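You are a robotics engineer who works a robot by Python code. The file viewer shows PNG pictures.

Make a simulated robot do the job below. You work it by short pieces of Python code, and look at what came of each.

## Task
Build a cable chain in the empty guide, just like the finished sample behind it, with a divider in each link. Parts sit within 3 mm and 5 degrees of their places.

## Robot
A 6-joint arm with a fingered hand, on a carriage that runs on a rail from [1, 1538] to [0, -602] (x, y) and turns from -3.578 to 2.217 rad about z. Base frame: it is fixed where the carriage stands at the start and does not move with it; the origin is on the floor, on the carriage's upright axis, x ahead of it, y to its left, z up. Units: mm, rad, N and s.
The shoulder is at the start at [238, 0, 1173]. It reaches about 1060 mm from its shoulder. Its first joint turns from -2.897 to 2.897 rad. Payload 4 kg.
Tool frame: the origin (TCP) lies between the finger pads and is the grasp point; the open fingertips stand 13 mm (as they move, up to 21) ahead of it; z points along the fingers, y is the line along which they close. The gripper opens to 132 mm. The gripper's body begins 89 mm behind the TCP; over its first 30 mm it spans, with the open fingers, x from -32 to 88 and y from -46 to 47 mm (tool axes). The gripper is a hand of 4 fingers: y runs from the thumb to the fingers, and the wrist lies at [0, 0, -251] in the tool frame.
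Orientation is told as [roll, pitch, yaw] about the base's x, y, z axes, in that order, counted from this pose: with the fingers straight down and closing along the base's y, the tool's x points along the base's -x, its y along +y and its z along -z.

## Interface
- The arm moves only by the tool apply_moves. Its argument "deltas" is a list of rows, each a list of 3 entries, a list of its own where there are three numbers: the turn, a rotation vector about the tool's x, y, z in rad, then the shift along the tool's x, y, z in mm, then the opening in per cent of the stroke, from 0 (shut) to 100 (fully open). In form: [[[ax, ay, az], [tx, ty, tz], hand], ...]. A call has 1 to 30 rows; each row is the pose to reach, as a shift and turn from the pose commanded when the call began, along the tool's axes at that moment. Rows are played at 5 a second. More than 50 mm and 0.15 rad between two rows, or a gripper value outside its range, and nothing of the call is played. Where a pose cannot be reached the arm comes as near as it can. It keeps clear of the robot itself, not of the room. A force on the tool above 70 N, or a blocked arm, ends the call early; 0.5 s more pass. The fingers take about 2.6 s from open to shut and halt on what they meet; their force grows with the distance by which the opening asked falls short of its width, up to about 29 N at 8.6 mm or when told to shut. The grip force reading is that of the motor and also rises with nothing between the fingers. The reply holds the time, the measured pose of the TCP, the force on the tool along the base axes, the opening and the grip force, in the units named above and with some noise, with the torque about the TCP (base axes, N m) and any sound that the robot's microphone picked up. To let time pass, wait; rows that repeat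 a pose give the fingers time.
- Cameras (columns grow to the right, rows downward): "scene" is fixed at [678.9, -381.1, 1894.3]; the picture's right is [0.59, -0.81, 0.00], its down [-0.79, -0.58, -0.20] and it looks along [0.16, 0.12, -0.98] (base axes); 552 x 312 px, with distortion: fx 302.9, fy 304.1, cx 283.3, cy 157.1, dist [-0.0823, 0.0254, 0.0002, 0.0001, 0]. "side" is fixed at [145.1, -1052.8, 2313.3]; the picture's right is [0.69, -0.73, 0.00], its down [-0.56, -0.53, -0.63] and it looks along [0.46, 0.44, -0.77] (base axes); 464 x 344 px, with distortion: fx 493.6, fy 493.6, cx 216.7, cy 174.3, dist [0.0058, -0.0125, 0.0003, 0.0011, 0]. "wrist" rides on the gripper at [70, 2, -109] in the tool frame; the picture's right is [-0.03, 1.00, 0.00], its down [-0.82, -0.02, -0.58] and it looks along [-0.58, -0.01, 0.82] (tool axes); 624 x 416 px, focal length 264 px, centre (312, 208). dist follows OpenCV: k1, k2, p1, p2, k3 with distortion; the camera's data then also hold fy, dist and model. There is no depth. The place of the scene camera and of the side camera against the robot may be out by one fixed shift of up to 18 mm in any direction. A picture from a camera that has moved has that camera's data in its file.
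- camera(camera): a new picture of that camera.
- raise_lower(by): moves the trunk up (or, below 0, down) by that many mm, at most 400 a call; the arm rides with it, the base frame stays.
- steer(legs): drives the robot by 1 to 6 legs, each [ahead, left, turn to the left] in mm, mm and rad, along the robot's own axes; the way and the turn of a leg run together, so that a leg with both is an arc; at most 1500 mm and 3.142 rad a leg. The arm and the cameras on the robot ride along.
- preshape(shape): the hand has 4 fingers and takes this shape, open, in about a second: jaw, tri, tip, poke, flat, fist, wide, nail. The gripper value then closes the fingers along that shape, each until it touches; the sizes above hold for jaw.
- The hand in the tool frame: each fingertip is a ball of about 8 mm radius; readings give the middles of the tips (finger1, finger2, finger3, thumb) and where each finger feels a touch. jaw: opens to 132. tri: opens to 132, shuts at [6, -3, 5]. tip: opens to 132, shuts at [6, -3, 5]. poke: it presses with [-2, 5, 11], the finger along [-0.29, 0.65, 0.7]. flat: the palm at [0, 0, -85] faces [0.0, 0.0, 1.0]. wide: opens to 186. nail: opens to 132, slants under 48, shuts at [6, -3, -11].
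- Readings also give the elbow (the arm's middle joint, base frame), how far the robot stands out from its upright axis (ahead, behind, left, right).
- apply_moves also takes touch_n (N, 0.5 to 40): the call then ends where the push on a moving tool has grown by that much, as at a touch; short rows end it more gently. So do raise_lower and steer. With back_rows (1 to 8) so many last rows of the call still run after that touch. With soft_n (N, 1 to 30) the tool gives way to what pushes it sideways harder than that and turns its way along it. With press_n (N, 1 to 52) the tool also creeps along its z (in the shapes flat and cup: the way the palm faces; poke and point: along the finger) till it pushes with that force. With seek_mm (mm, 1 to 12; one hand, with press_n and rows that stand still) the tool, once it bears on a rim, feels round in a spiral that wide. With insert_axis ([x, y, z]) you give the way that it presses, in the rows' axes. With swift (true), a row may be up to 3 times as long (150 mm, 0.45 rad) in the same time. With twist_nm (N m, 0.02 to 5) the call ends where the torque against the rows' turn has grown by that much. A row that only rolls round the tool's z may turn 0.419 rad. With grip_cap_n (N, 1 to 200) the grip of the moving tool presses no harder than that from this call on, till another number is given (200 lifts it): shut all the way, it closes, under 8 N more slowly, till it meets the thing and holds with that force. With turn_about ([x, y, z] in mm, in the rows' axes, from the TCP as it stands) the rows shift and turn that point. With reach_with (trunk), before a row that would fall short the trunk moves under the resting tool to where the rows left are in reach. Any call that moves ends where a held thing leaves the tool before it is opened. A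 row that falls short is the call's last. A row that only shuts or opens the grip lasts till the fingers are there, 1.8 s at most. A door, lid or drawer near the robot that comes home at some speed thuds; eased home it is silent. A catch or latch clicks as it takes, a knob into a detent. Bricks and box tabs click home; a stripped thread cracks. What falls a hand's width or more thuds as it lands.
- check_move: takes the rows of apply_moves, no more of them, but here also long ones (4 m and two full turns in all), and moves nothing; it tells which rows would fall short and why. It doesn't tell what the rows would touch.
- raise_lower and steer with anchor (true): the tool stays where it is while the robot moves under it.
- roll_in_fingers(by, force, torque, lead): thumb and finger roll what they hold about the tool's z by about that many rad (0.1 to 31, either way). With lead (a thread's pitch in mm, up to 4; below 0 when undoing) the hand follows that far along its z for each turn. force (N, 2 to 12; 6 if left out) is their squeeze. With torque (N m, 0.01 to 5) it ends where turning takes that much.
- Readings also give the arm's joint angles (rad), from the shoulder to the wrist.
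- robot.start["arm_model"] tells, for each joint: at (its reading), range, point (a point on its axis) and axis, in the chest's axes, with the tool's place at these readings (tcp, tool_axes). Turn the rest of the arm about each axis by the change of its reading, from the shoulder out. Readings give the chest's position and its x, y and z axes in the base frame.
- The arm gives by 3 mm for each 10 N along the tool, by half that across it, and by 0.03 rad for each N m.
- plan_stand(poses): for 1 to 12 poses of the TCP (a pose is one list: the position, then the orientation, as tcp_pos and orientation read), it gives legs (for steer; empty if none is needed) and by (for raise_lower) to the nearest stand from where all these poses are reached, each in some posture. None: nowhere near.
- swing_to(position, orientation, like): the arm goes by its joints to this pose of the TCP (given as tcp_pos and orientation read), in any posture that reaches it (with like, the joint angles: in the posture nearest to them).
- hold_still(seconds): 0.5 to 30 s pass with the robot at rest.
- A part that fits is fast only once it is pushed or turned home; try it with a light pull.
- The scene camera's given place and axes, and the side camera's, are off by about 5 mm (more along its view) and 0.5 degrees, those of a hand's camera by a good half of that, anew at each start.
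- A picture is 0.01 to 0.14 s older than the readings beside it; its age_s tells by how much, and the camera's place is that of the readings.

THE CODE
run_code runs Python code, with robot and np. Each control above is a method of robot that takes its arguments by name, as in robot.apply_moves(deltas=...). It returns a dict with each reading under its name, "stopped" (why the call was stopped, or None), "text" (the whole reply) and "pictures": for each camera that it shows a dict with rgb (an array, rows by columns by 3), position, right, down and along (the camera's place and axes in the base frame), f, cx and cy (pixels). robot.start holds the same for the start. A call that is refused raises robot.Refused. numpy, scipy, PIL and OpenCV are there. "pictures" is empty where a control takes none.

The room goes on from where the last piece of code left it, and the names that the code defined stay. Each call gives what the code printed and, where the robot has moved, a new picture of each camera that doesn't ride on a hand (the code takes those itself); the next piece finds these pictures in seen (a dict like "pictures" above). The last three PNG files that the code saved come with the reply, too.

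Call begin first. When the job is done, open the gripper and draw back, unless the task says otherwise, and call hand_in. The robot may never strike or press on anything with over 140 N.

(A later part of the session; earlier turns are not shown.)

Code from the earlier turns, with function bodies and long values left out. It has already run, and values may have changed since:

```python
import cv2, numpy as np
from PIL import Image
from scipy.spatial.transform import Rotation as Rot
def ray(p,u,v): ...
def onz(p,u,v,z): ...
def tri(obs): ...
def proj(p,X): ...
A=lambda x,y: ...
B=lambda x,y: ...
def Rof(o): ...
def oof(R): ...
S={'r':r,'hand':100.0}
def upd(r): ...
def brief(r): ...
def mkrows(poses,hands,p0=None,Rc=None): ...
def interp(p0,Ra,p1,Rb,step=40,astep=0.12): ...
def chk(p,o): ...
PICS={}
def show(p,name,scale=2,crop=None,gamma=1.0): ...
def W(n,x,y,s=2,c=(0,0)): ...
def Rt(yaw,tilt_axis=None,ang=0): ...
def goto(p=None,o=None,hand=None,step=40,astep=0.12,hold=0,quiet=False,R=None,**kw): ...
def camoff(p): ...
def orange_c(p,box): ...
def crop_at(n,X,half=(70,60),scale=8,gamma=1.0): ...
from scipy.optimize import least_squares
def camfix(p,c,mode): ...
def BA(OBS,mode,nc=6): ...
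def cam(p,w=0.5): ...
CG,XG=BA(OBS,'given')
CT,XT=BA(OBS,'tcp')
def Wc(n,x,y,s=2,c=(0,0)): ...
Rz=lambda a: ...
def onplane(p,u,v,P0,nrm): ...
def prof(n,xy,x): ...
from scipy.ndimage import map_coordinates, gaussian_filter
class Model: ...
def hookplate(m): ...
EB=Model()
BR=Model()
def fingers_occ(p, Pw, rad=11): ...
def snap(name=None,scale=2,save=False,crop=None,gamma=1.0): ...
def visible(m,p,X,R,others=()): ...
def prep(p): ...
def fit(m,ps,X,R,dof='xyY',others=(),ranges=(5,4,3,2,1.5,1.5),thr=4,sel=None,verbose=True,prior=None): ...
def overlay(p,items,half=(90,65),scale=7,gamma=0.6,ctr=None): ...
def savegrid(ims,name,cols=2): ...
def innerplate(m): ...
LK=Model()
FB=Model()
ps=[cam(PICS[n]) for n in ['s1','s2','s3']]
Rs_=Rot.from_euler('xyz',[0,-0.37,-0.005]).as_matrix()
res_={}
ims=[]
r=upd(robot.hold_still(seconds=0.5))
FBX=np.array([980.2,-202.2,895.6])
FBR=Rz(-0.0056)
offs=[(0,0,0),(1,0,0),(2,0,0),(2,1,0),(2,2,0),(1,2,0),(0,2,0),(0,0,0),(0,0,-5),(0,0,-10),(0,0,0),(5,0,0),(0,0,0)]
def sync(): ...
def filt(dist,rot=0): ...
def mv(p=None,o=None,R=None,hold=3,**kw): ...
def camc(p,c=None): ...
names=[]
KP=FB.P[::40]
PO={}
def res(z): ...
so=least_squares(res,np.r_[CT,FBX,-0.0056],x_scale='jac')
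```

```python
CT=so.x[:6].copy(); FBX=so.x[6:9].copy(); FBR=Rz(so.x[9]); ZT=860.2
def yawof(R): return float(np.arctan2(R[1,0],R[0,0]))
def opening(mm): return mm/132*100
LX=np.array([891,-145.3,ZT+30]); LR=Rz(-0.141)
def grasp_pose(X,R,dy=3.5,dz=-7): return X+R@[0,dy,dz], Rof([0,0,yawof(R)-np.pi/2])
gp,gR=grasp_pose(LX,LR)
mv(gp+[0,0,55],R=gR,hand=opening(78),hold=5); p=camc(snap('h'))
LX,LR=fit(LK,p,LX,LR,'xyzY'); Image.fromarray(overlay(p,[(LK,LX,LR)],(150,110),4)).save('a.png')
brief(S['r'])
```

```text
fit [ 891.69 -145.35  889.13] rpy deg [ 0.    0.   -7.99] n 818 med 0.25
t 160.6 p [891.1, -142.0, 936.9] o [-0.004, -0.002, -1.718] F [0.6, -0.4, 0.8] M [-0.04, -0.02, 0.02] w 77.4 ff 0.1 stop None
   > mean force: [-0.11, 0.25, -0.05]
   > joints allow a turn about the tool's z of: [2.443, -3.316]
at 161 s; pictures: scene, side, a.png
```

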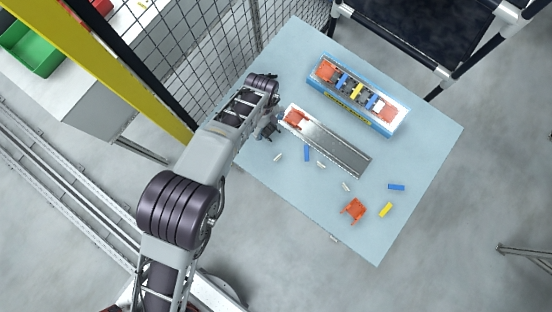

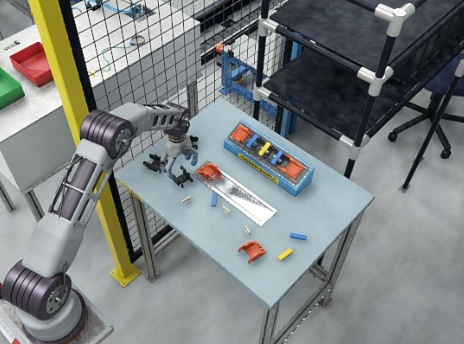

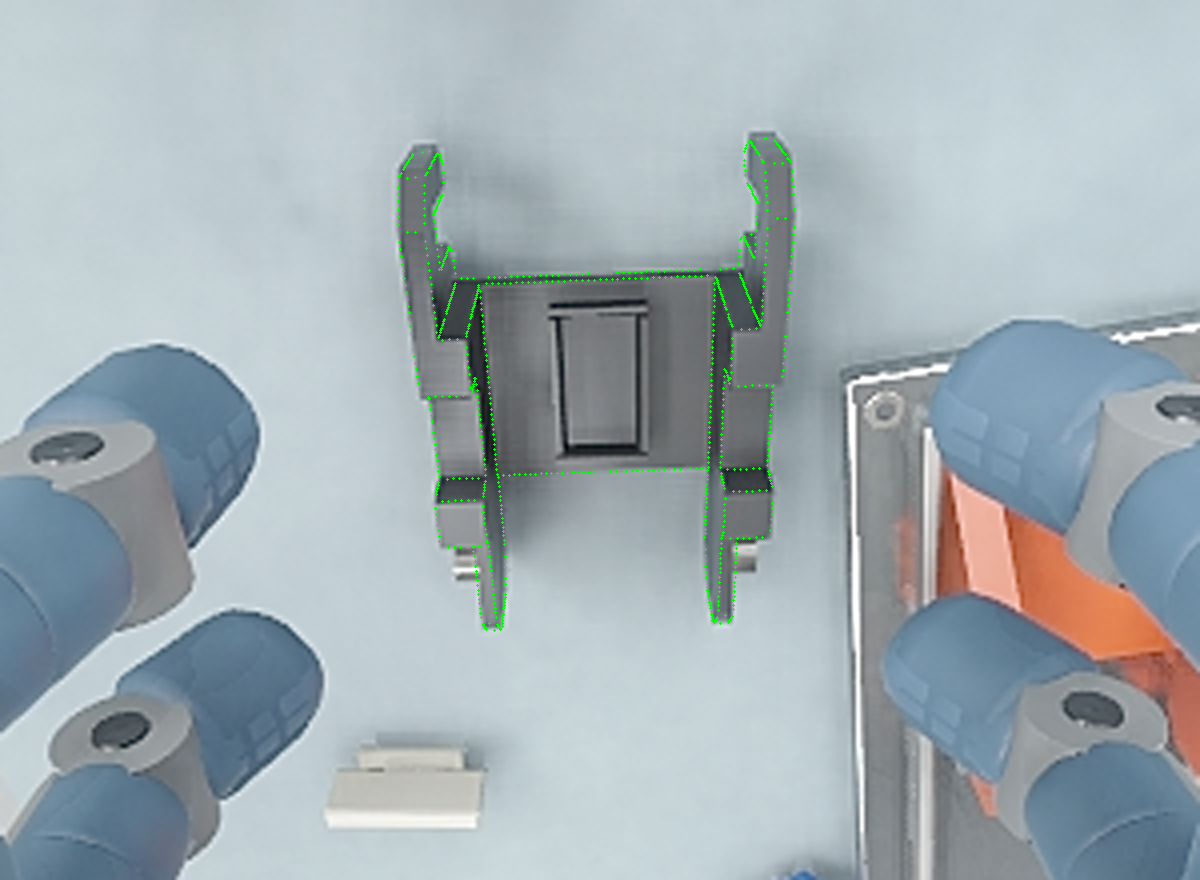

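```python
LX[2]=ZT+30; gp,gR=grasp_pose(LX,LR)
mv(gp+[0,0,25],R=gR,hand=opening(74),hold=2)
r=goto(gp,step=5,touch_n=5,hold=1)
if not r['stopped']:
    r=goto(hand=opening(58),hold=2,quiet=True)
    r=goto(hand=0,hold=4); print(r['fingertips'])
    HX=S['cR'].T@(LX-S['cp']); HR=S['cR'].T@LR
    r=goto(S['cp']+[0,0,16],step=4,quiet=True); r=mv(S['cp']+[0,0,40],step=15,quiet=False)
    p=camc(snap('h')); X,R=fit(LK,p,S['cp']+S['cR']@HX,S['cR']@HR,'xyzRPY')
    print('expected',HX); HX=S['cR'].T@(X-S['cp']); HR=S['cR'].T@R; print('in hand',HX,np.degrees(Rot.from_matrix(R).as_euler('xyz')))
    Image.fromarray(overlay(p,[(LK,X,R)],(150,110),4)).save('a.png')
```

```text
t 163.3 p [891.6, -141.2, 883.1] o [-0.002, 0.0, -1.705] F [-0.6, 1.0, 0.2] M [-0.01, -0.01, -0.01] w 73.2 ff 0.0 stop None
   > joints allow a turn about the tool's z of: [2.443, -3.316]
t 166.6 p [891.5, -141.2, 883.3] o [-0.002, 0.0, -1.705] F [0.2, 0.8, -0.3] M [-0.03, 0.0, 0.02] w 49.6 ff 29.5 stop None
   > mean force: [0.08, -0.04, 0.1]
   > touch: [[18.4, 29.2, 5.2], [-17.5, 28.0, 4.5], [-17.3, -28.6, 4.8], [17.6, -26.8, 4.6]]
   > joints allow a turn about the tool's z of: [2.443, -3.316]
[[17.9, 33.0, 4.6], [-17.7, 32.6, 4.0], [-17.8, -32.5, 5.5], [17.6, -32.3, 5.3]]
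t 169.1 p [891.7, -142.3, 939.8] o [-0.002, 0.0, -1.705] F [-0.2, 0.0, -0.8] M [-0.01, 0.0, 0.01] w 49.6 ff 28.9 stop None
   > mean force: [-0.1, -0.02, -0.6]
   > touch: [[18.1, 29.1, 4.5], [-17.6, 27.9, 4.0], [-17.1, -27.7, 5.2], [17.9, -27.3, 2.7]]
   > joints allow a turn about the tool's z of: [2.443, -3.316]
fit [ 892.09 -145.98  947.16] rpy deg [ 1.26  0.33 -8.26] n 682 med 0.28
expected [-3.5  -0.02 -7.  ]
in hand [-3.94  0.56 -7.81] [ 1.26  0.33 -8.26]
at 169 s; pictures: scene, side, a.png
```

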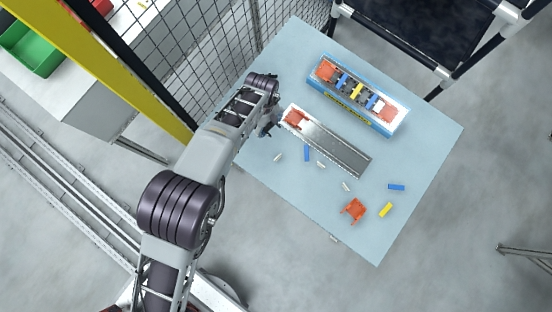

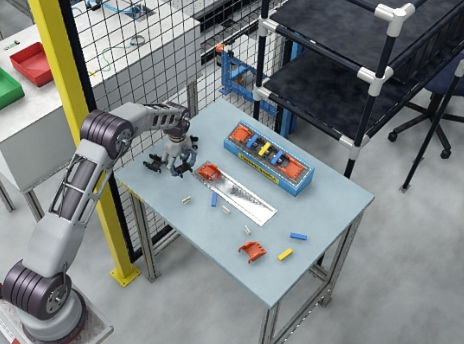

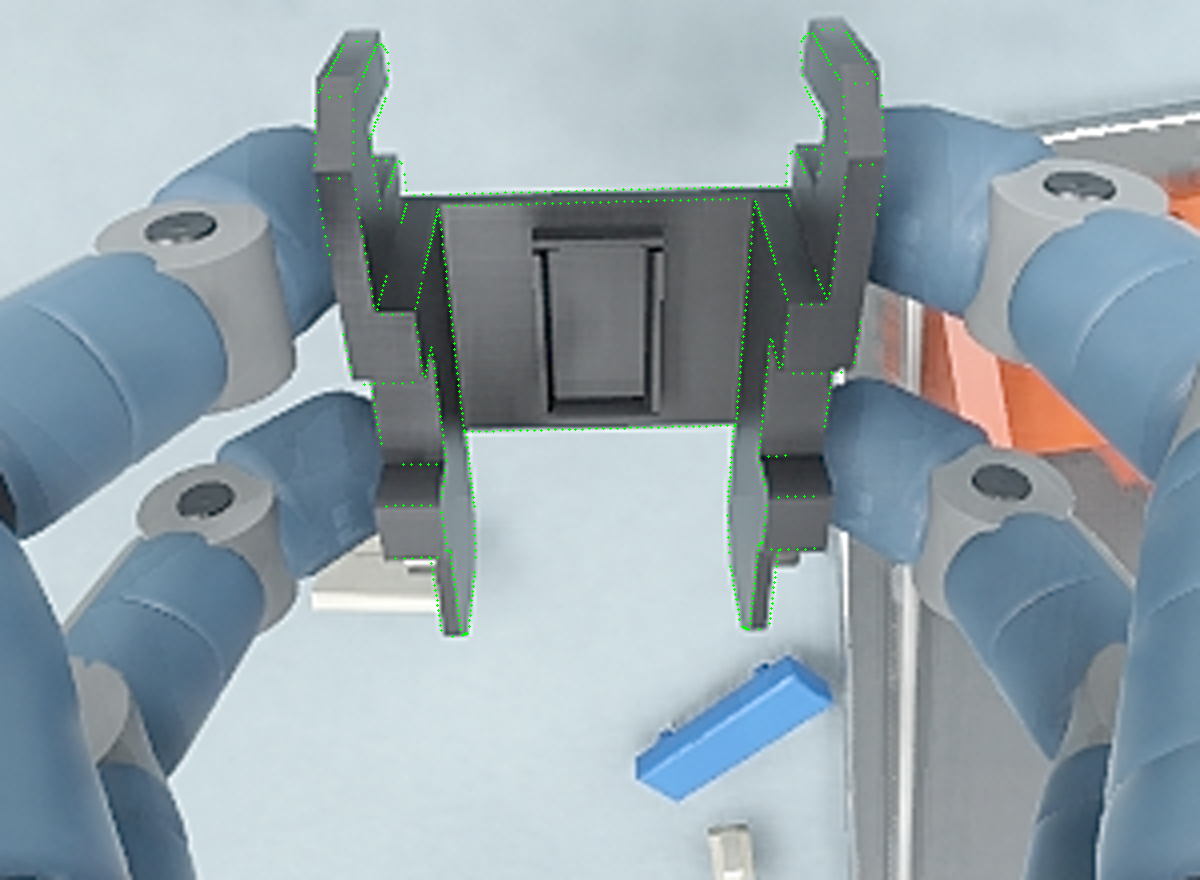

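```python
r=goto(hand=0,hold=4,grip_cap_n=15); print(r['fingertips'])
p=camc(snap('h'))
Rl=Rz(yawof(S['cR']@HR))
X,R=fit(LK,p,S['cp']+S['cR']@HX,Rl,'xyzY'); HX4=S['cR'].T@(X-S['cp']); HR4=S['cR'].T@R
X6,R6=fit(LK,p,S['cp']+S['cR']@HX,S['cR']@HR,'xyzRPY'); print(HX4,'slot4',X+R@[0,29.5,-20],'slot6',X6+R6@[0,29.5,-20])
HX,HR=HX4,HR4
def tool_for(X,R): Rt_=R@HR.T; return X-Rt_@HX,Rt_
TX=FBX+FBR@[0,-59.8,0]; TR=FBR
tp,tR=tool_for(TX+[0,0,50],TR); mv(tp,R=tR,step=25)
tp,tR=tool_for(TX+[0,0,34],TR); mv(tp,R=tR,step=8,quiet=False)
p=camc(snap('h')); X,R=fit(LK,p,S['cp']+S['cR']@HX,S['cR']@HR,'xyzY'); X2,R2=fit(FB,p,FBX,FBR,'xyzY',others=[(LK,X,R)])
print('rel',R2.T@(X-X2),np.degrees(yawof(R2.T@R)))
Image.fromarray(overlay(p,[(LK,X,R),(FB,X2,R2)],(150,125),4,ctr=X+[0,25,0])).save('a.png')
```

```text
t 170.6 p [891.7, -142.4, 939.7] o [-0.002, 0.0, -1.705] F [-0.7, -0.2, -1.1] M [0.0, 0.0, 0.01] w 50.2 ff 15.0 stop None
   > mean force: [0.03, -0.24, -0.28]
   > touch: [[17.8, 27.9, 4.7], [-17.6, 27.7, 4.9], [-17.8, -27.9, 5.2], [18.0, -27.6, 5.4]]
   > joints allow a turn about the tool's z of: [2.443, -3.316]
[[17.9, 33.0, 4.6], [-17.7, 32.6, 4.0], [-18.3, -32.7, 4.1], [18.6, -32.1, 4.9]]
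fit [ 891.67 -145.29  947.11] rpy deg [ 0.    0.   -8.14] n 675 med 0.32
fit [ 891.6  -145.79  946.87] rpy deg [ 1.23 -0.06 -8.15] n 672 med 0.29
[-3.32  0.05 -7.76] slot4 [ 895.85 -116.08  927.11] slot6 [ 895.86 -116.17  927.51]
t 173.6 p [979.5, -258.3, 921.9] o [0.001, -0.001, -1.574] F [-0.2, 0.3, -1.3] M [0.02, 0.02, 0.02] w 49.6 ff 14.6 stop None
   > mean force: [-0.14, 0.49, -0.45]
   > touch: [[17.5, 28.4, 5.7], [-17.2, 27.8, 4.8], [-18.4, -27.1, 5.2], [18.0, -28.2, 4.9]]
   > joints allow a turn about the tool's z of: [2.793, -2.967]
fit [ 979.52 -261.55  929.58] rpy deg [-0.03 -0.07 -0.37] n 670 med 0.3
fit [ 980.55 -202.08  895.07] rpy deg [ 0.    0.   -0.16] n 381 med 0.21
rel [ -0.86 -59.47  34.5 ] -0.21275301277963493
at 174 s; pictures: scene, side, a.png
```

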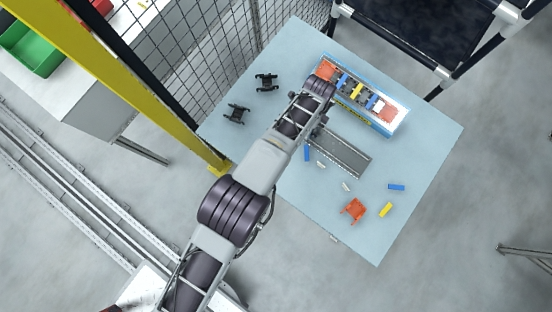

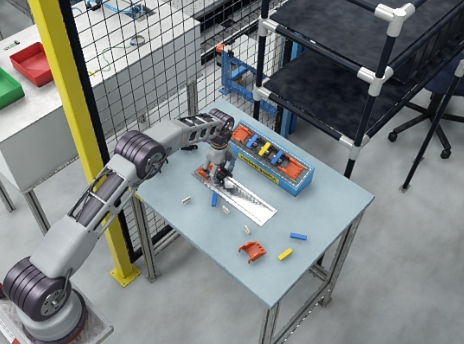

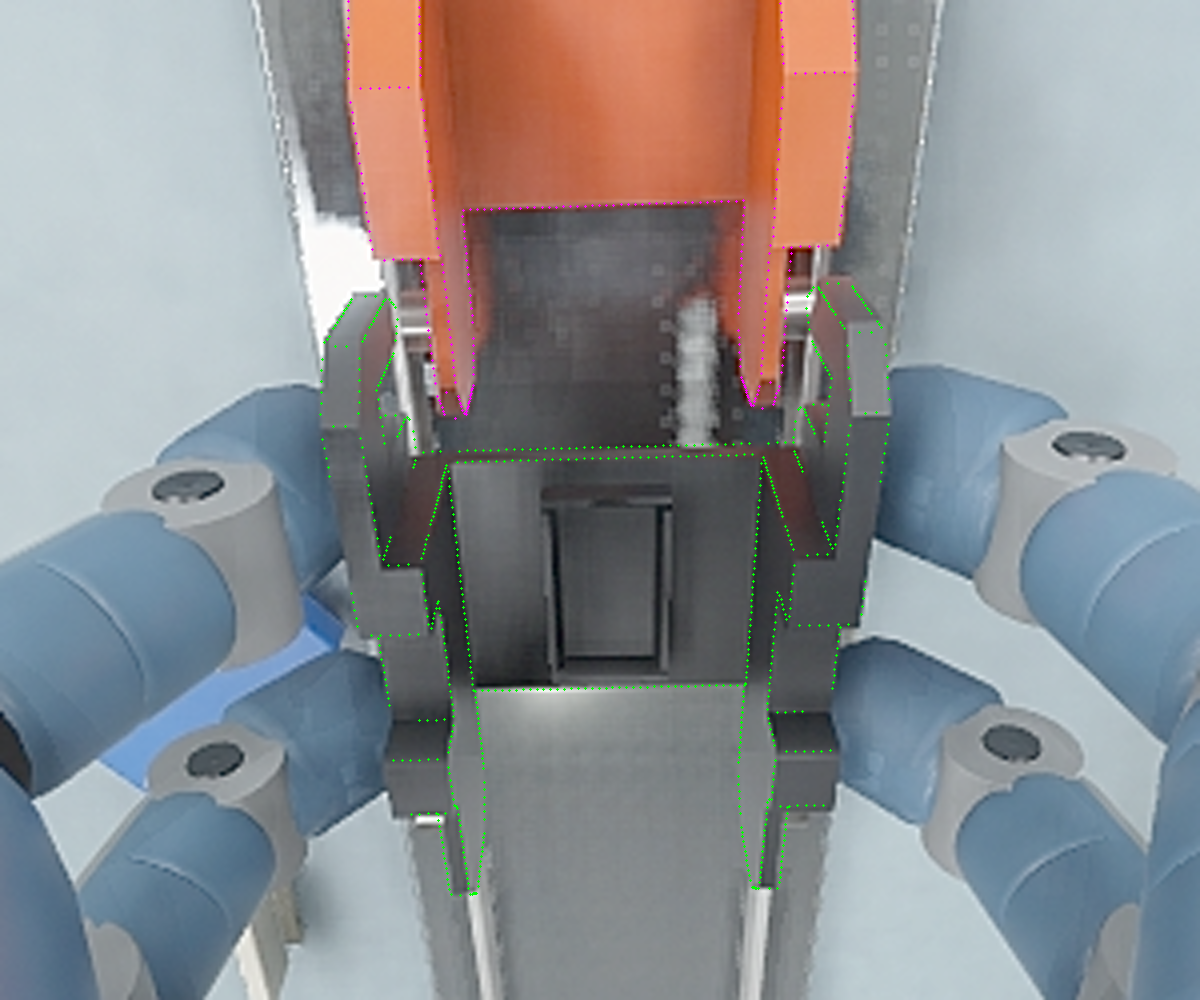

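```python
def relmeas(prev,PX,PR,mh=None,save='a',dof='xyzY'):
    mh=LK if mh is None else mh
    p=camc(snap('h')); X,R=fit(mh,p,S['cp']+S['cR']@HX,S['cR']@HR,dof,ranges=(3,2,1.5,1.5),verbose=False); X2,R2=fit(prev,p,PX,PR,'xyzY',others=[(mh,X,R)],ranges=(4,3,2,1.5,1.5),verbose=False)
    rel=R2.T@(X-X2); dy=yawof(R2.T@R)
    print('held',X,np.degrees(Rot.from_matrix(R).as_euler('xyz')),'prev',X2,round(np.degrees(yawof(R2)),2),'rel',rel,round(np.degrees(dy),2),'in hand',S['cR'].T@(X-S['cp']))
    if save: Image.fromarray(overlay(p,[(mh,X,R),(prev,X2,R2)],(150,125),4,ctr=X+[0,25,0])).save(save+'.png')
    return rel,dy
goto(S['cp']+[0.7,-0.3,0],quiet=True)
r=goto(S['cp']+[0,0,-14],step=2,touch_n=4,hold=2); relmeas(FB,FBX,FBR)
if not r['stopped']:
    r=goto(S['cp']+[0,0,-22],step=1.5,touch_n=5,hold=2); relmeas(FB,FBX,FBR,save='b')
```

```text
t 176.0 p [980.4, -259.0, 906.8] o [0.001, -0.001, -1.574] F [-0.3, -0.2, -0.6] M [-0.01, 0.03, 0.02] w 49.6 ff 15.0 stop None
   > mean force: [-0.1, -0.35, 0.07]
   > touch: [[18.4, 27.8, 4.9], [-18.2, 28.4, 5.3], [-18.0, -28.9, 5.2], [18.2, -27.4, 4.8]]
   > joints allow a turn about the tool's z of: [2.793, -2.967]
held [ 980.24 -261.59  915.84] [-0.03 -0.07 -0.39] prev [ 980.33 -201.74  895.34] -0.16 rel [  0.07 -59.85  20.5 ] -0.24 in hand [-2.83 -0.01 -7.86]
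t 179.6 p [979.9, -258.5, 888.0] o [0.001, -0.001, -1.574] F [-0.4, 1.1, 4.0] M [0.03, 0.07, 0.0] w 50.1 ff 15.1 stop None
   > mean force: [-0.74, -0.07, 3.81]
   > touch: [[17.9, 28.5, 5.1], [-18.2, 27.8, 5.1], [-19.6, -28.4, 5.2], [18.2, -27.5, 5.3]]
   > joints allow a turn about the tool's z of: [2.793, -2.967]
held [ 980.14 -262.1   893.77] [-0.03 -0.07 -0.32] prev [ 980.31 -201.83  893.37] -0.11 rel [ -0.06 -60.27   0.4 ] -0.21 in hand [-3.34 -0.11 -7.79]
at 180 s; pictures: scene, side, a.png, b.png
```

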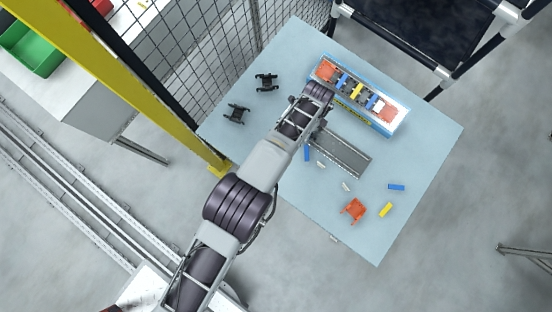

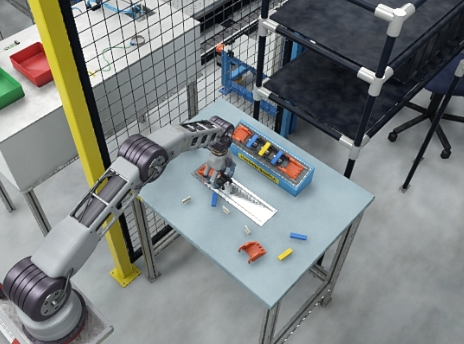

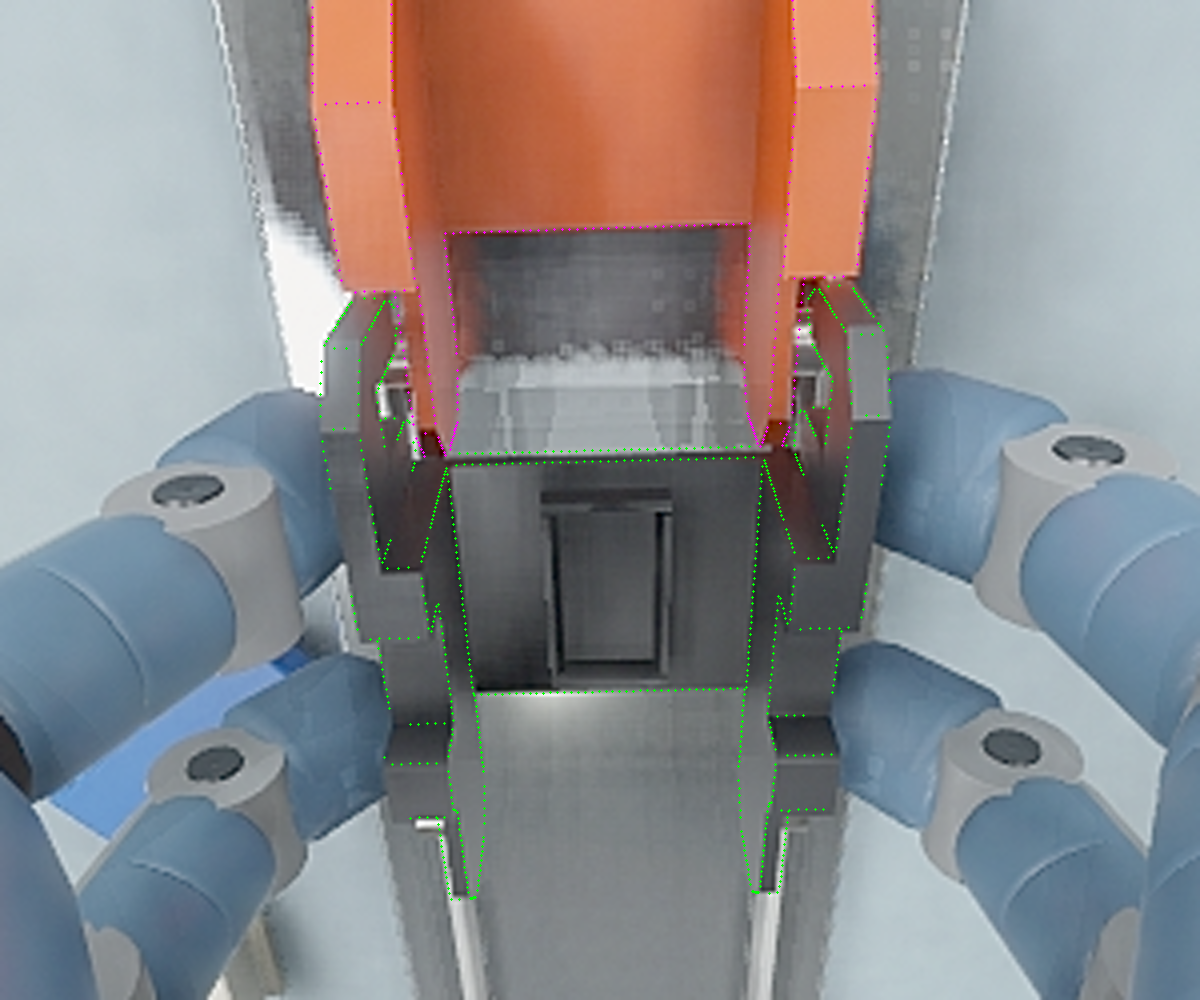

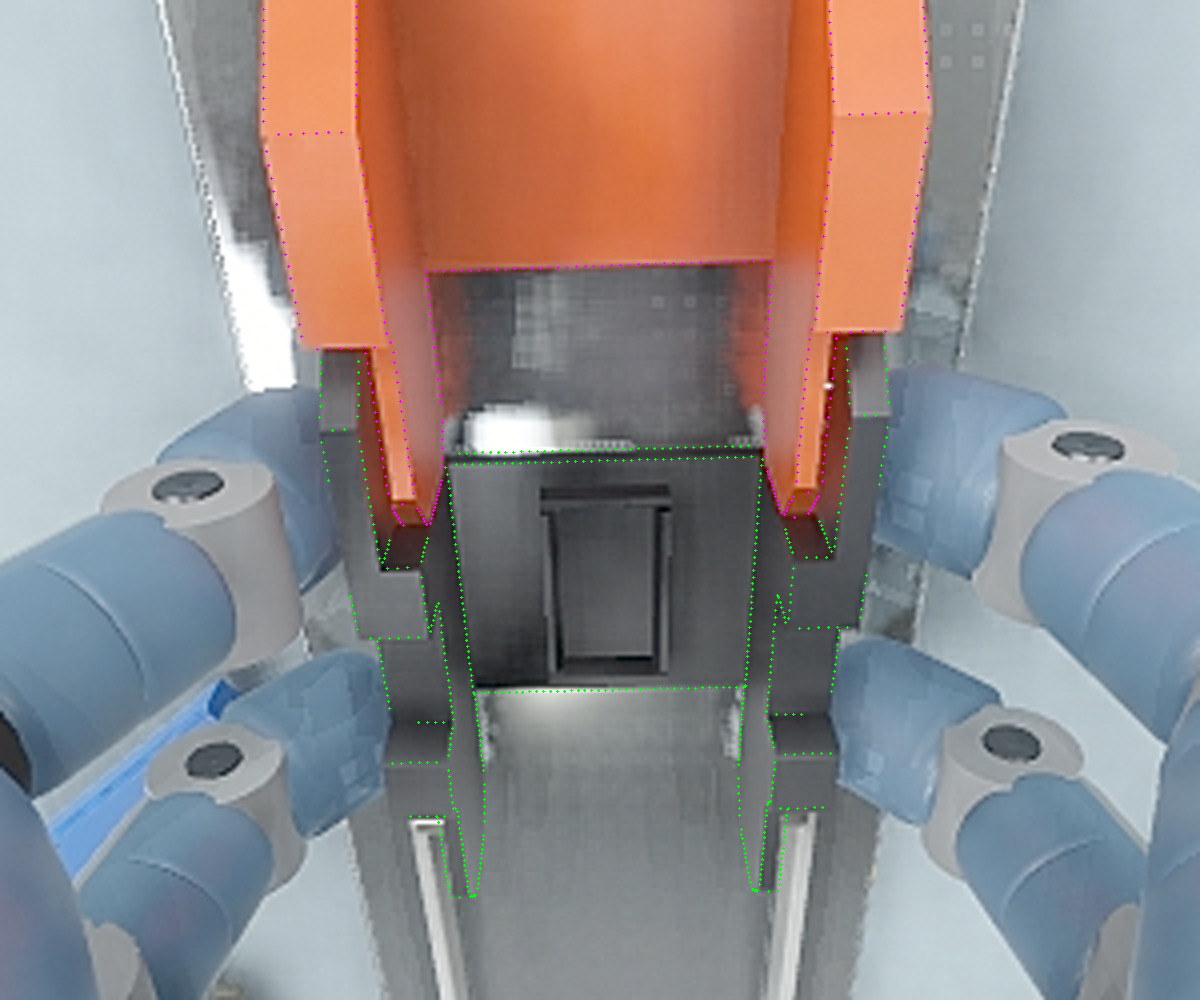

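```python
z0=S['cp'].copy()
for dz in [1.5,3,4.5]:
    r=goto(z0+[0,0,-dz],step=0.75,hold=2)
relmeas(FB,FBX,FBR,save=None)
r=goto(z0+[0,0,1.5],step=1.5,hold=2)
for dz in [2.5,3.5,4.5]:
    r=goto(z0+[0,0,dz],step=0.5,hold=2)
relmeas(FB,FBX,FBR,save=None)
r=goto(z0+[0,0,0.5],step=1,hold=2)
```

```text
t 180.5 p [980.2, -258.5, 887.7] o [0.001, -0.001, -1.574] F [-1.8, -0.2, 7.3] M [-0.04, 0.09, 0.01] w 50.2 ff 14.8 stop None
   > mean force: [-1.22, -0.3, 6.84]
   > touch: [[18.8, 27.6, 4.5], [-18.5, 28.5, 4.6], [-18.0, -28.0, 3.9], [18.0, -27.6, 5.4]]
   > joints allow a turn about the tool's z of: [2.793, -2.967]
t 181.4 p [980.4, -258.4, 887.5] o [0.001, -0.002, -1.574] F [-2.9, -0.5, 9.1] M [-0.05, 0.14, 0.01] w 50.6 ff 15.6 stop None
   > mean force: [-2.51, -0.48, 9.72]
   > touch: [[18.5, 27.8, 5.3], [-18.8, 28.1, 4.6], [-18.1, -28.1, 4.5], [18.5, -28.3, 5.2]]
   > joints allow a turn about the tool's z of: [2.793, -2.967]
t 182.3 p [980.2, -257.9, 887.5] o [0.002, -0.001, -1.574] F [-1.2, 1.0, 11.2] M [-0.05, 0.07, -0.03] w 50.4 ff 14.6 stop None
   > mean force: [-1.16, 0.93, 11.38]
   > touch: [[17.0, 28.1, 5.9], [-17.9, 27.4, 5.2], [-17.8, -28.2, 5.4], [18.1, -27.8, 4.7]]
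   > joints allow a turn about the tool's z of: [2.793, -2.967]
held [ 980.   -262.1   889.68] [-0.03 -0.07 -0.4 ] prev [ 979.87 -204.54  891.74] -1.36 rel [  1.49 -57.55  -2.07] 0.96 in hand [-3.34 -0.25 -8.19]
t 183.6 p [979.9, -257.9, 888.0] o [0.001, -0.001, -1.574] F [0.0, -0.6, 3.2] M [0.0, 0.01, 0.04] w 50.5 ff 15.3 stop None
   > mean force: [0.25, 0.46, 2.28]
   > touch: [[16.8, 27.9, 4.8], [-17.2, 28.2, 5.9], [-18.0, -28.0, 4.9], [18.1, -28.6, 5.3]]
   > joints allow a turn about the tool's z of: [2.793, -2.967]
t 184.5 p [980.4, -259.2, 888.1] o [0.001, -0.001, -1.574] F [-0.7, 0.2, 0.8] M [0.0, 0.03, 0.0] w 50.5 ff 14.6 stop None
   > mean force: [0.02, -0.03, 0.77]
   > touch: [[18.3, 27.3, 5.1], [-17.9, 28.3, 4.3], [-17.5, -27.5, 5.5], [18.8, -28.1, 5.5]]
   > joints allow a turn about the tool's z of: [2.793, -2.967]
t 185.5 p [980.5, -258.8, 890.0] o [0.001, -0.001, -1.574] F [-0.8, 0.0, 0.1] M [-0.02, 0.02, 0.01] w 50.5 ff 15.7 stop None
   > mean force: [-0.07, -0.18, -0.51]
   > touch: [[18.2, 27.7, 5.1], [-18.7, 27.6, 4.9], [-17.9, -27.6, 4.3], [17.9, -28.4, 5.0]]
   > joints allow a turn about the tool's z of: [2.793, -2.967]
t 186.3 p [979.8, -257.7, 891.9] o [0.001, -0.001, -1.574] F [0.8, 0.1, -0.2] M [0.02, -0.02, 0.0] w 50.5 ff 15.1 stop None
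   > mean force: [0.1, 0.43, -0.65]
   > touch: [[17.2, 28.1, 3.6], [-18.7, 27.7, 4.7], [-17.9, -28.1, 5.2], [18.0, -27.9, 4.1]]
   > joints allow a turn about the tool's z of: [2.793, -2.967]
held [ 980.04 -262.13  898.05] [-0.03 -0.07 -0.41] prev [ 980.54 -201.88  895.13] -0.09 rel [ -0.41 -60.25   2.92] -0.32 in hand [-3.37 -0.2  -7.57]
t 187.6 p [979.5, -258.2, 888.7] o [0.001, -0.001, -1.574] F [-0.5, 0.7, 3.9] M [-0.03, 0.04, 0.0] w 50.5 ff 15.4 stop None
   > mean force: [-1.17, 0.83, 3.71]
   > touch: [[17.1, 27.9, 4.8], [-18.3, 28.6, 4.4], [-17.4, -28.3, 5.1], [17.7, -27.7, 4.3]]
   > joints allow a turn about the tool's z of: [2.793, -2.967]
at 188 s; pictures: scene, side
```

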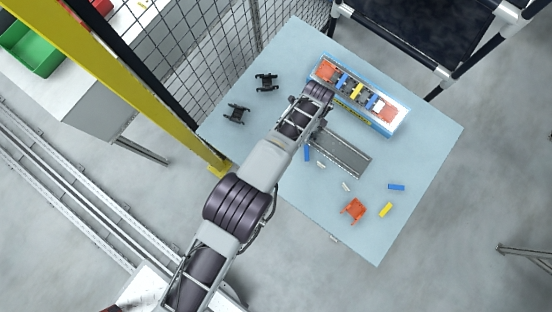

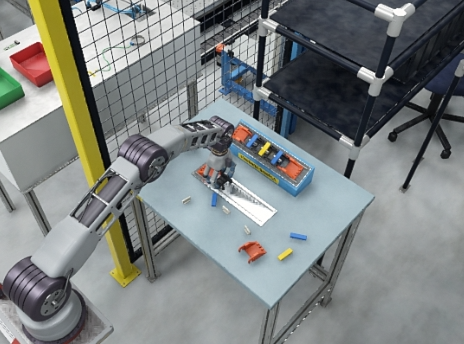

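```python
r=goto(hand=0,hold=2,grip_cap_n=200,quiet=True)
for dz in [4,7,9]:
    r=goto(z0+[0,0,-dz],step=1,hold=2)
r=goto(z0+[0,0,1.5],step=2,hold=2)
r=goto(z0+[0,0,4],step=1,hold=2)
r=goto(z0+[0,0,1.0],step=1,hold=2)
r=goto(hand=opening(58),hold=2,quiet=True); r=goto(hand=opening(72),hold=2)
mv(S['cp']+[0,0,45],step=10)
p=camc(snap('h')); X,R=fit(LK,p,TX,TR,'xyzY',others=[(FB,FBX,FBR)]); X2,R2=fit(FB,p,FBX,FBR,'xyzY',others=[(LK,X,R)]); print('rel',R2.T@(X-X2))
Image.fromarray(overlay(p,[(LK,X,R),(FB,X2,R2)],(150,125),4,ctr=X+[0,25,0])).save('a.png')
```

```text
t 189.8 p [981.6, -258.9, 887.4] o [0.002, -0.002, -1.574] F [-2.8, 0.6, 9.9] M [-0.03, 0.05, 0.0] w 50.3 ff 29.0 stop None
   > mean force: [-2.55, -0.29, 9.12]
   > touch: [[18.2, 27.6, 5.1], [-18.2, 27.7, 4.4], [-18.1, -27.7, 4.1], [18.2, -27.9, 4.3]]
   > joints allow a turn about the tool's z of: [2.793, -2.967]
t 190.9 p [981.9, -258.9, 887.0] o [0.002, -0.002, -1.574] F [-3.7, -0.3, 15.5] M [-0.05, 0.14, 0.04] w 50.5 ff 29.1 stop None
   > mean force: [-3.83, -0.44, 15.28]
   > touch: [[17.6, 28.5, 4.2], [-18.0, 28.2, 4.3], [-18.0, -27.7, 3.9], [17.6, -28.0, 4.1]]
   > joints allow a turn about the tool's z of: [2.793, -2.967]
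t 191.8 p [980.6, -258.2, 886.6] o [0.001, -0.002, -1.574] F [-5.9, -0.1, 19.4] M [-0.07, 0.15, 0.03] w 50.8 ff 29.4 stop None
   > mean force: [-4.81, -0.51, 18.89]
   > touch: [[17.9, 28.9, 3.4], [-18.2, 27.6, 4.1], [-17.4, -28.0, 4.1], [17.8, -27.7, 4.2]]
   > joints allow a turn about the tool's z of: [2.793, -2.967]
t 193.5 p [979.9, -257.9, 887.8] o [0.001, -0.001, -1.574] F [0.9, 1.0, 0.1] M [0.0, 0.0, 0.01] w 50.7 ff 29.0 stop None
   > mean force: [-0.07, 0.51, 0.71]
   > touch: [[17.6, 27.4, 3.9], [-18.1, 27.8, 4.4], [-17.5, -27.7, 5.3], [17.9, -28.0, 4.2]]
   > joints allow a turn about the tool's z of: [2.793, -2.967]
t 194.6 p [980.4, -258.2, 889.7] o [0.001, -0.001, -1.574] F [-0.3, 0.6, -0.2] M [0.01, 0.03, 0.0] w 50.7 ff 29.0 stop None
   > mean force: [0.04, 0.43, -0.3]
   > touch: [[17.5, 27.9, 4.6], [-17.1, 28.4, 4.0], [-17.2, -28.1, 5.2], [17.1, -27.5, 3.7]]
   > joints allow a turn about the tool's z of: [2.793, -2.967]
t 195.7 p [981.4, -257.4, 888.4] o [0.001, -0.001, -1.574] F [-0.7, -0.4, -0.1] M [-0.02, -0.02, 0.03] w 50.7 ff 29.1 stop None
   > mean force: [0.09, 0.93, 0.97]
   > touch: [[18.4, 27.4, 4.4], [-17.9, 28.3, 4.3], [-18.1, -27.3, 5.3], [17.6, -27.9, 2.9]]
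   > joints allow a turn about the tool's z of: [2.793, -2.967]
t 198.1 p [981.4, -257.5, 888.2] o [0.001, -0.001, -1.574] F [0.3, 0.1, 0.5] M [0.02, 0.01, 0.03] w 70.4 ff 0.1 stop None
   > mean force: [-0.05, 0.18, 0.26]
   > joints allow a turn about the tool's z of: [2.793, -2.967]
fit [ 980.01 -262.21  895.44] rpy deg [ 0.    0.   -0.36] n 624 med 0.21
fit [ 980.26 -201.92  894.7 ] rpy deg [ 0.    0.   -0.23] n 383 med 0.2
rel [ -0.01 -60.29   0.75]
at 200 s; pictures: scene, side, a.png
```

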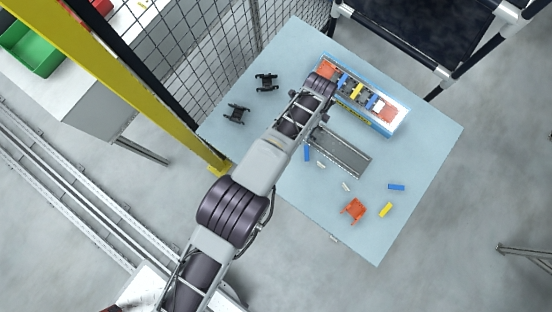

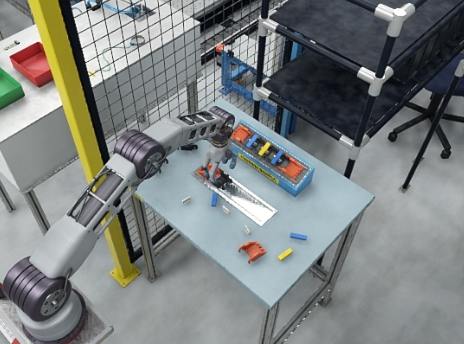

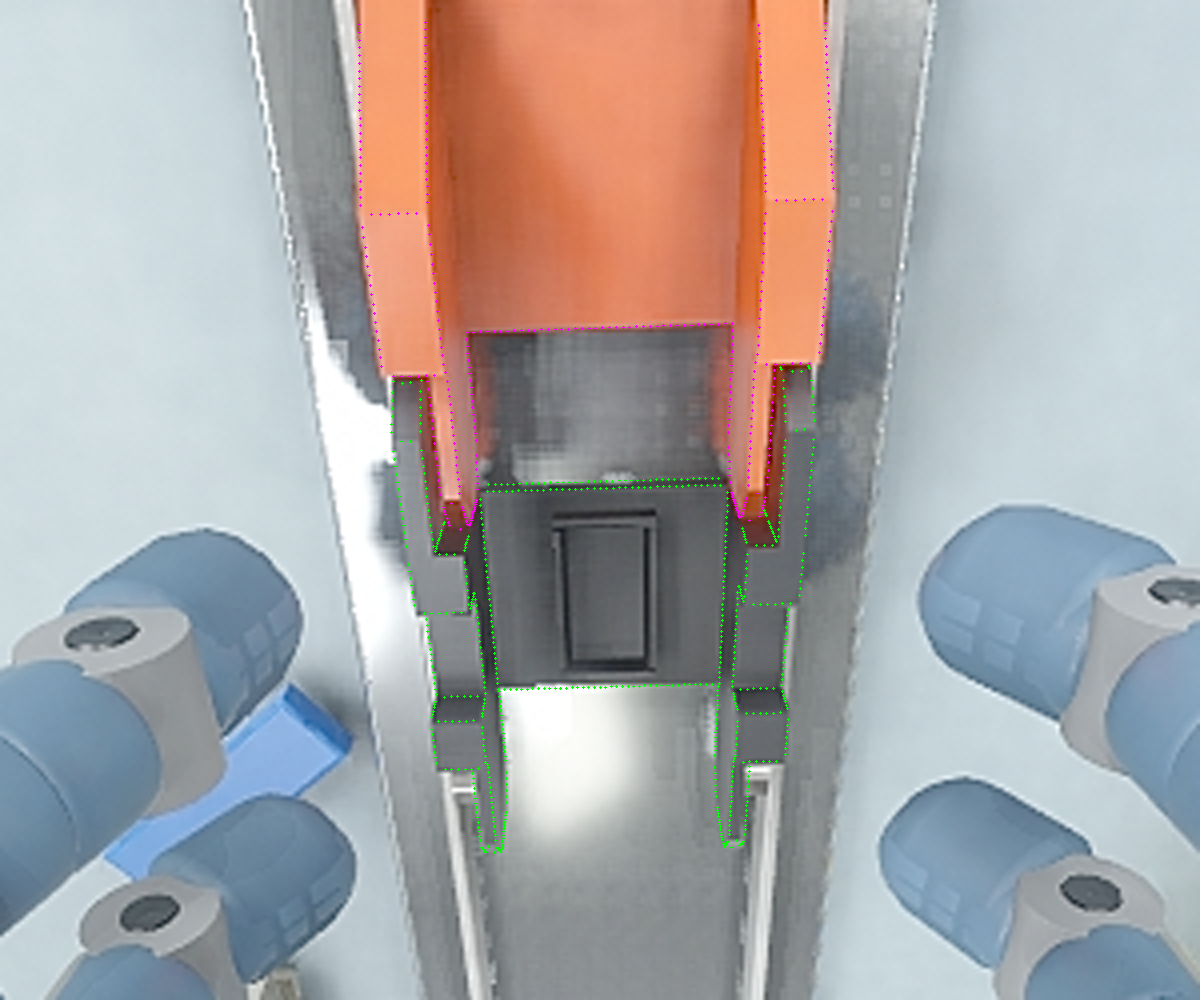

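```python
L1=(X.copy(),R.copy())
mv([900,-200,1000],[0,0,-np.pi/2],hand=opening(100))
r=upd(robot.steer(legs=[[0,240,0]],anchor=True)); sync(); print(r['robot x, y, heading'],r['stopped'])
mv([930,-60,1000],[0,0,-1.0]); p=snap('k1',save=True,gamma=0.7)
```

```text
[-1.2, -94.6, -0.001] None
at 208 s; pictures: scene, side, k1.png
```

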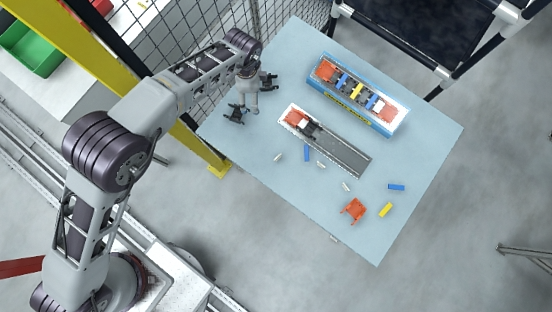

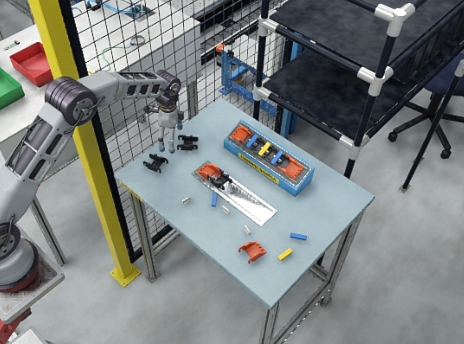

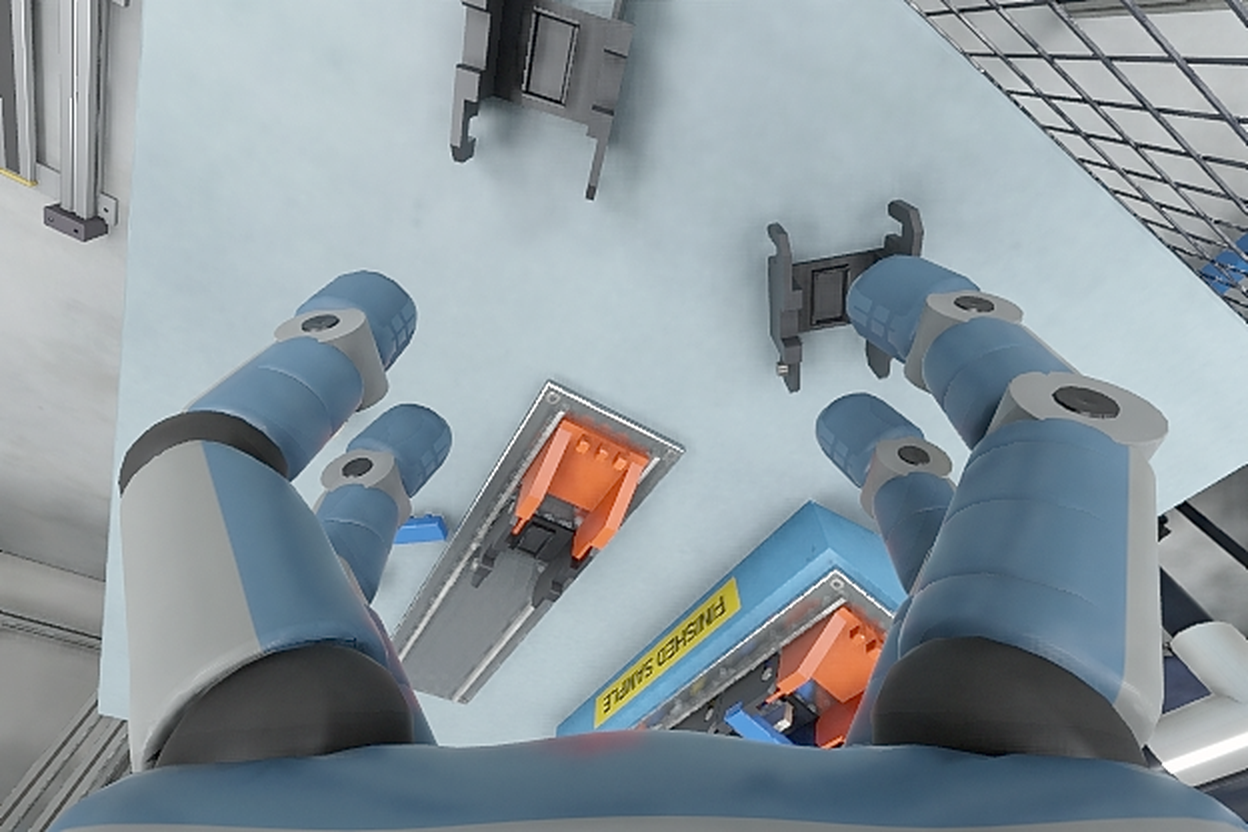

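```python
p=camc(PICS['k1'])
def px(p,x,y,z,s=2): return onz(p,(x+.5)/s-.5,(y+.5)/s-.5,z)
a=px(p,830,292,ZT+5); b=px(p,548,55,ZT+5); print(a,b)
def gridfit(m,p,X,yaws,dof='xyY',others=()):
    im=prep(p); G=np.sqrt((np.stack(np.gradient(im,axis=(0,1)))**2).sum((0,3))); G=gaussian_filter(np.minimum(G,30),1.0); best=[]
    for yw in yaws:
        R=Rz(yw); v=visible(m,p,np.array(X),R,others); P=m.P[v][::2]@R.T
        for dx in np.arange(-6,6.1,1.5):
            for dy in np.arange(-6,6.1,1.5):
                uv=proj(p,P+X+[dx,dy,0]); best.append((map_coordinates(G,[uv[:,1],uv[:,0]],order=1).mean(),yw,dx,dy))
    s_,yw,dx,dy=max(best); return fit(m,p,np.array(X)+[dx,dy,0],Rz(yw),dof,others=others,ranges=(3,2,2,1.5,1.5))
A1=gridfit(LK,p,[a[0],a[1],ZT+30],np.arange(0.3,1.0,0.04)); A2=gridfit(LK,p,[b[0],b[1],ZT+30],np.arange(-3.2,-2.4,0.04))
savegrid([overlay(p,[(LK,*A1)],(75,65),4),overlay(p,[(LK,*A2)],(75,65),4)],'a')
for A_ in (A1,A2):
    gp,gR=grasp_pose(*A_); print(gp,oof(gR)); chk(gp,oof(gR)); chk(gp+[0,0,55],oof(gR))
```

```text
[1029.55  -35.48  865.2 ] [870.28 -20.22 865.2 ]
fit [1030.5  -36.8  890.2] rpy deg [ 0.   0.  41.6] n 547 med 0.26
fit [871.18 -21.26 890.2 ] rpy deg [   0.      0.   -164.26] n 385 med 0.37
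[1028.17  -34.18  883.2 ] [ 0.    0.   -0.84]
every row is in reach
fingertips at the last pose, as now bent (base frame): [[1061.0, 17.0, 878.0], [1084.0, -11.0, 878.0], [998.0, -87.0, 878.0], [974.0, -60.0, 878.0]]
every row is in reach
fingertips at the last pose, as now bent (base frame): [[1060.0, 17.0, 933.0], [1084.0, -11.0, 933.0], [998.0, -87.0, 933.0], [974.0, -60.0, 933.0]]
[872.13 -24.63 883.2 ] [0.   0.   1.85]
would fall short: row 1 (row 1: joint 6 at its end (1 is at the shoulder); short by 11.0 mm and 0.279 rad; another posture of the arm reaches the last pose; with reach_with the robot looks for a place from which the rows are in reach)
fingertips at the last pose, as now bent (base frame): [[822.0, -59.0, 878.0], [813.0, -24.0, 878.0], [924.0, 8.0, 878.0], [934.0, -27.0, 878.0]]
would fall short: row 1 (row 1: joint 6 at its end (1 is at the shoulder); short by 7.0 mm and 0.279 rad; another posture of the arm reaches the last pose; with reach_with the robot looks for a place from which the rows are in reach)
fingertips at the last pose, as now bent (base frame): [[822.0, -59.0, 933.0], [813.0, -24.0, 933.0], [924.0, 8.0, 933.0], [934.0, -27.0, 933.0]]
at 208 s; pictures: scene, side, a.png
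```

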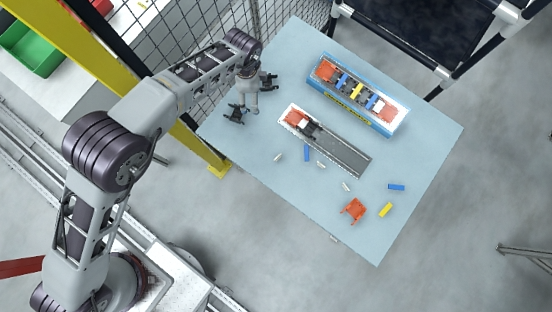

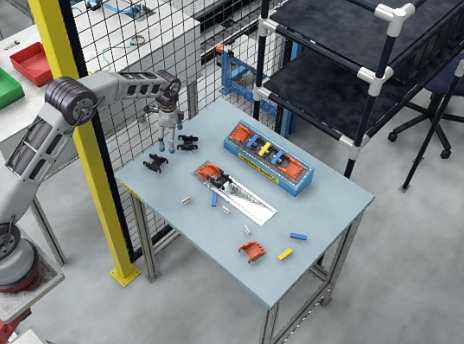

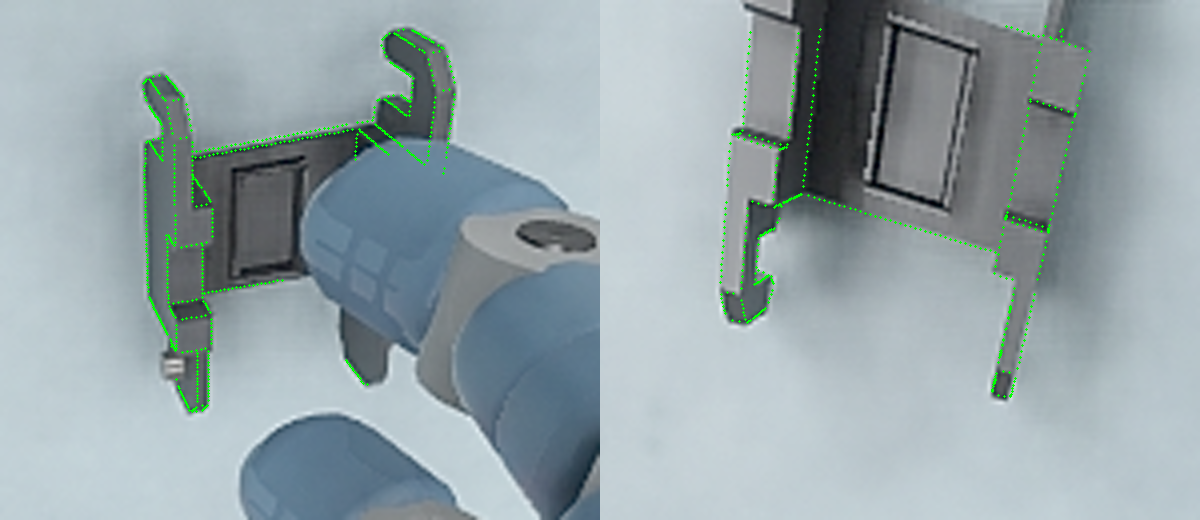

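```python
def hover(m,X,R,dy=3.5,dz=-7,h=55,op=78):
    gp,gR=grasp_pose(X,R,dy,dz); mv(gp+[0,0,h],R=gR,hand=opening(op),hold=5); p=camc(snap('h'))
    X2,R2=fit(m,p,X,R,'xyzY'); print('moved',X2-X,np.degrees(yawof(R.T@R2))); Image.fromarray(overlay(p,[(m,X2,R2)],(150,110),4)).save('a.png'); return X2,R2
def pick(m,X,R,dy=3.5,dz=-7,lift=56):
    global HX,HR
    X=X.copy(); X[2]=ZT+30; gp,gR=grasp_pose(X,R,dy,dz)
    mv(gp+[0,0,25],R=gR,hand=opening(74),hold=2)
    r=goto(gp,step=5,touch_n=5,hold=1,quiet=True)
    if r['stopped']: raise RuntimeError('touch on the way down')
    r=goto(hand=opening(58),hold=2,quiet=True); r=goto(hand=0,hold=4,grip_cap_n=20)
    HX=S['cR'].T@(X-S['cp']); HR=S['cR'].T@R
    r=goto(S['cp']+[0,0,16],step=4,quiet=True); r=mv(S['cp']+[0,0,lift-16],step=15)
    p=camc(snap('h')); X6,R6=fit(m,p,S['cp']+S['cR']@HX,S['cR']@HR,'xyzRPY'); X,R=fit(m,p,S['cp']+S['cR']@HX,S['cR']@HR,'xyzY')
    print('expected',HX); HX=S['cR'].T@(X-S['cp']); HR=S['cR'].T@R; print('in hand',HX)
    Image.fromarray(overlay(p,[(m,X,R)],(150,110),4)).save('b.png')
X,R=hover(LK,*A1)
if np.linalg.norm((X-A1[0])[:2])<3: pick(LK,X,R)
print(S['r']['joint angles'])
```

```text
fit [1028.11  -36.31  889.86] rpy deg [ 0.    0.   41.72] n 805 med 0.26
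moved [-2.39  0.48 -0.34] 0.11980592055026233
t 215.3 p [1025.9, -34.5, 882.6] o [-0.001, -0.001, -0.846] F [-0.3, 0.0, 0.5] M [0.01, -0.01, 0.01] w 50.1 ff 19.9 stop None
   > mean force: [0.17, 0.19, 0.06]
   > touch: [[18.0, 28.7, 5.1], [-18.1, 28.7, 5.0], [-17.6, -27.9, 4.6], [18.0, -27.3, 4.7]]
   > joints allow a turn about the tool's z of: [3.665, -2.269]
fit [1028.44  -36.88  946.6 ] rpy deg [ 1.04 -0.21 41.29] n 710 med 0.29
fit [1027.95  -36.21  946.72] rpy deg [-0.01  0.04 41.29] n 656 med 0.28
expected [-3.5   0.01 -7.  ]
in hand [-2.76  0.08 -7.93]
[-0.072, 1.285, 0.0, 0.564, 0.0, 1.293, -0.653]
at 218 s; pictures: scene, side, a.png, b.png
```

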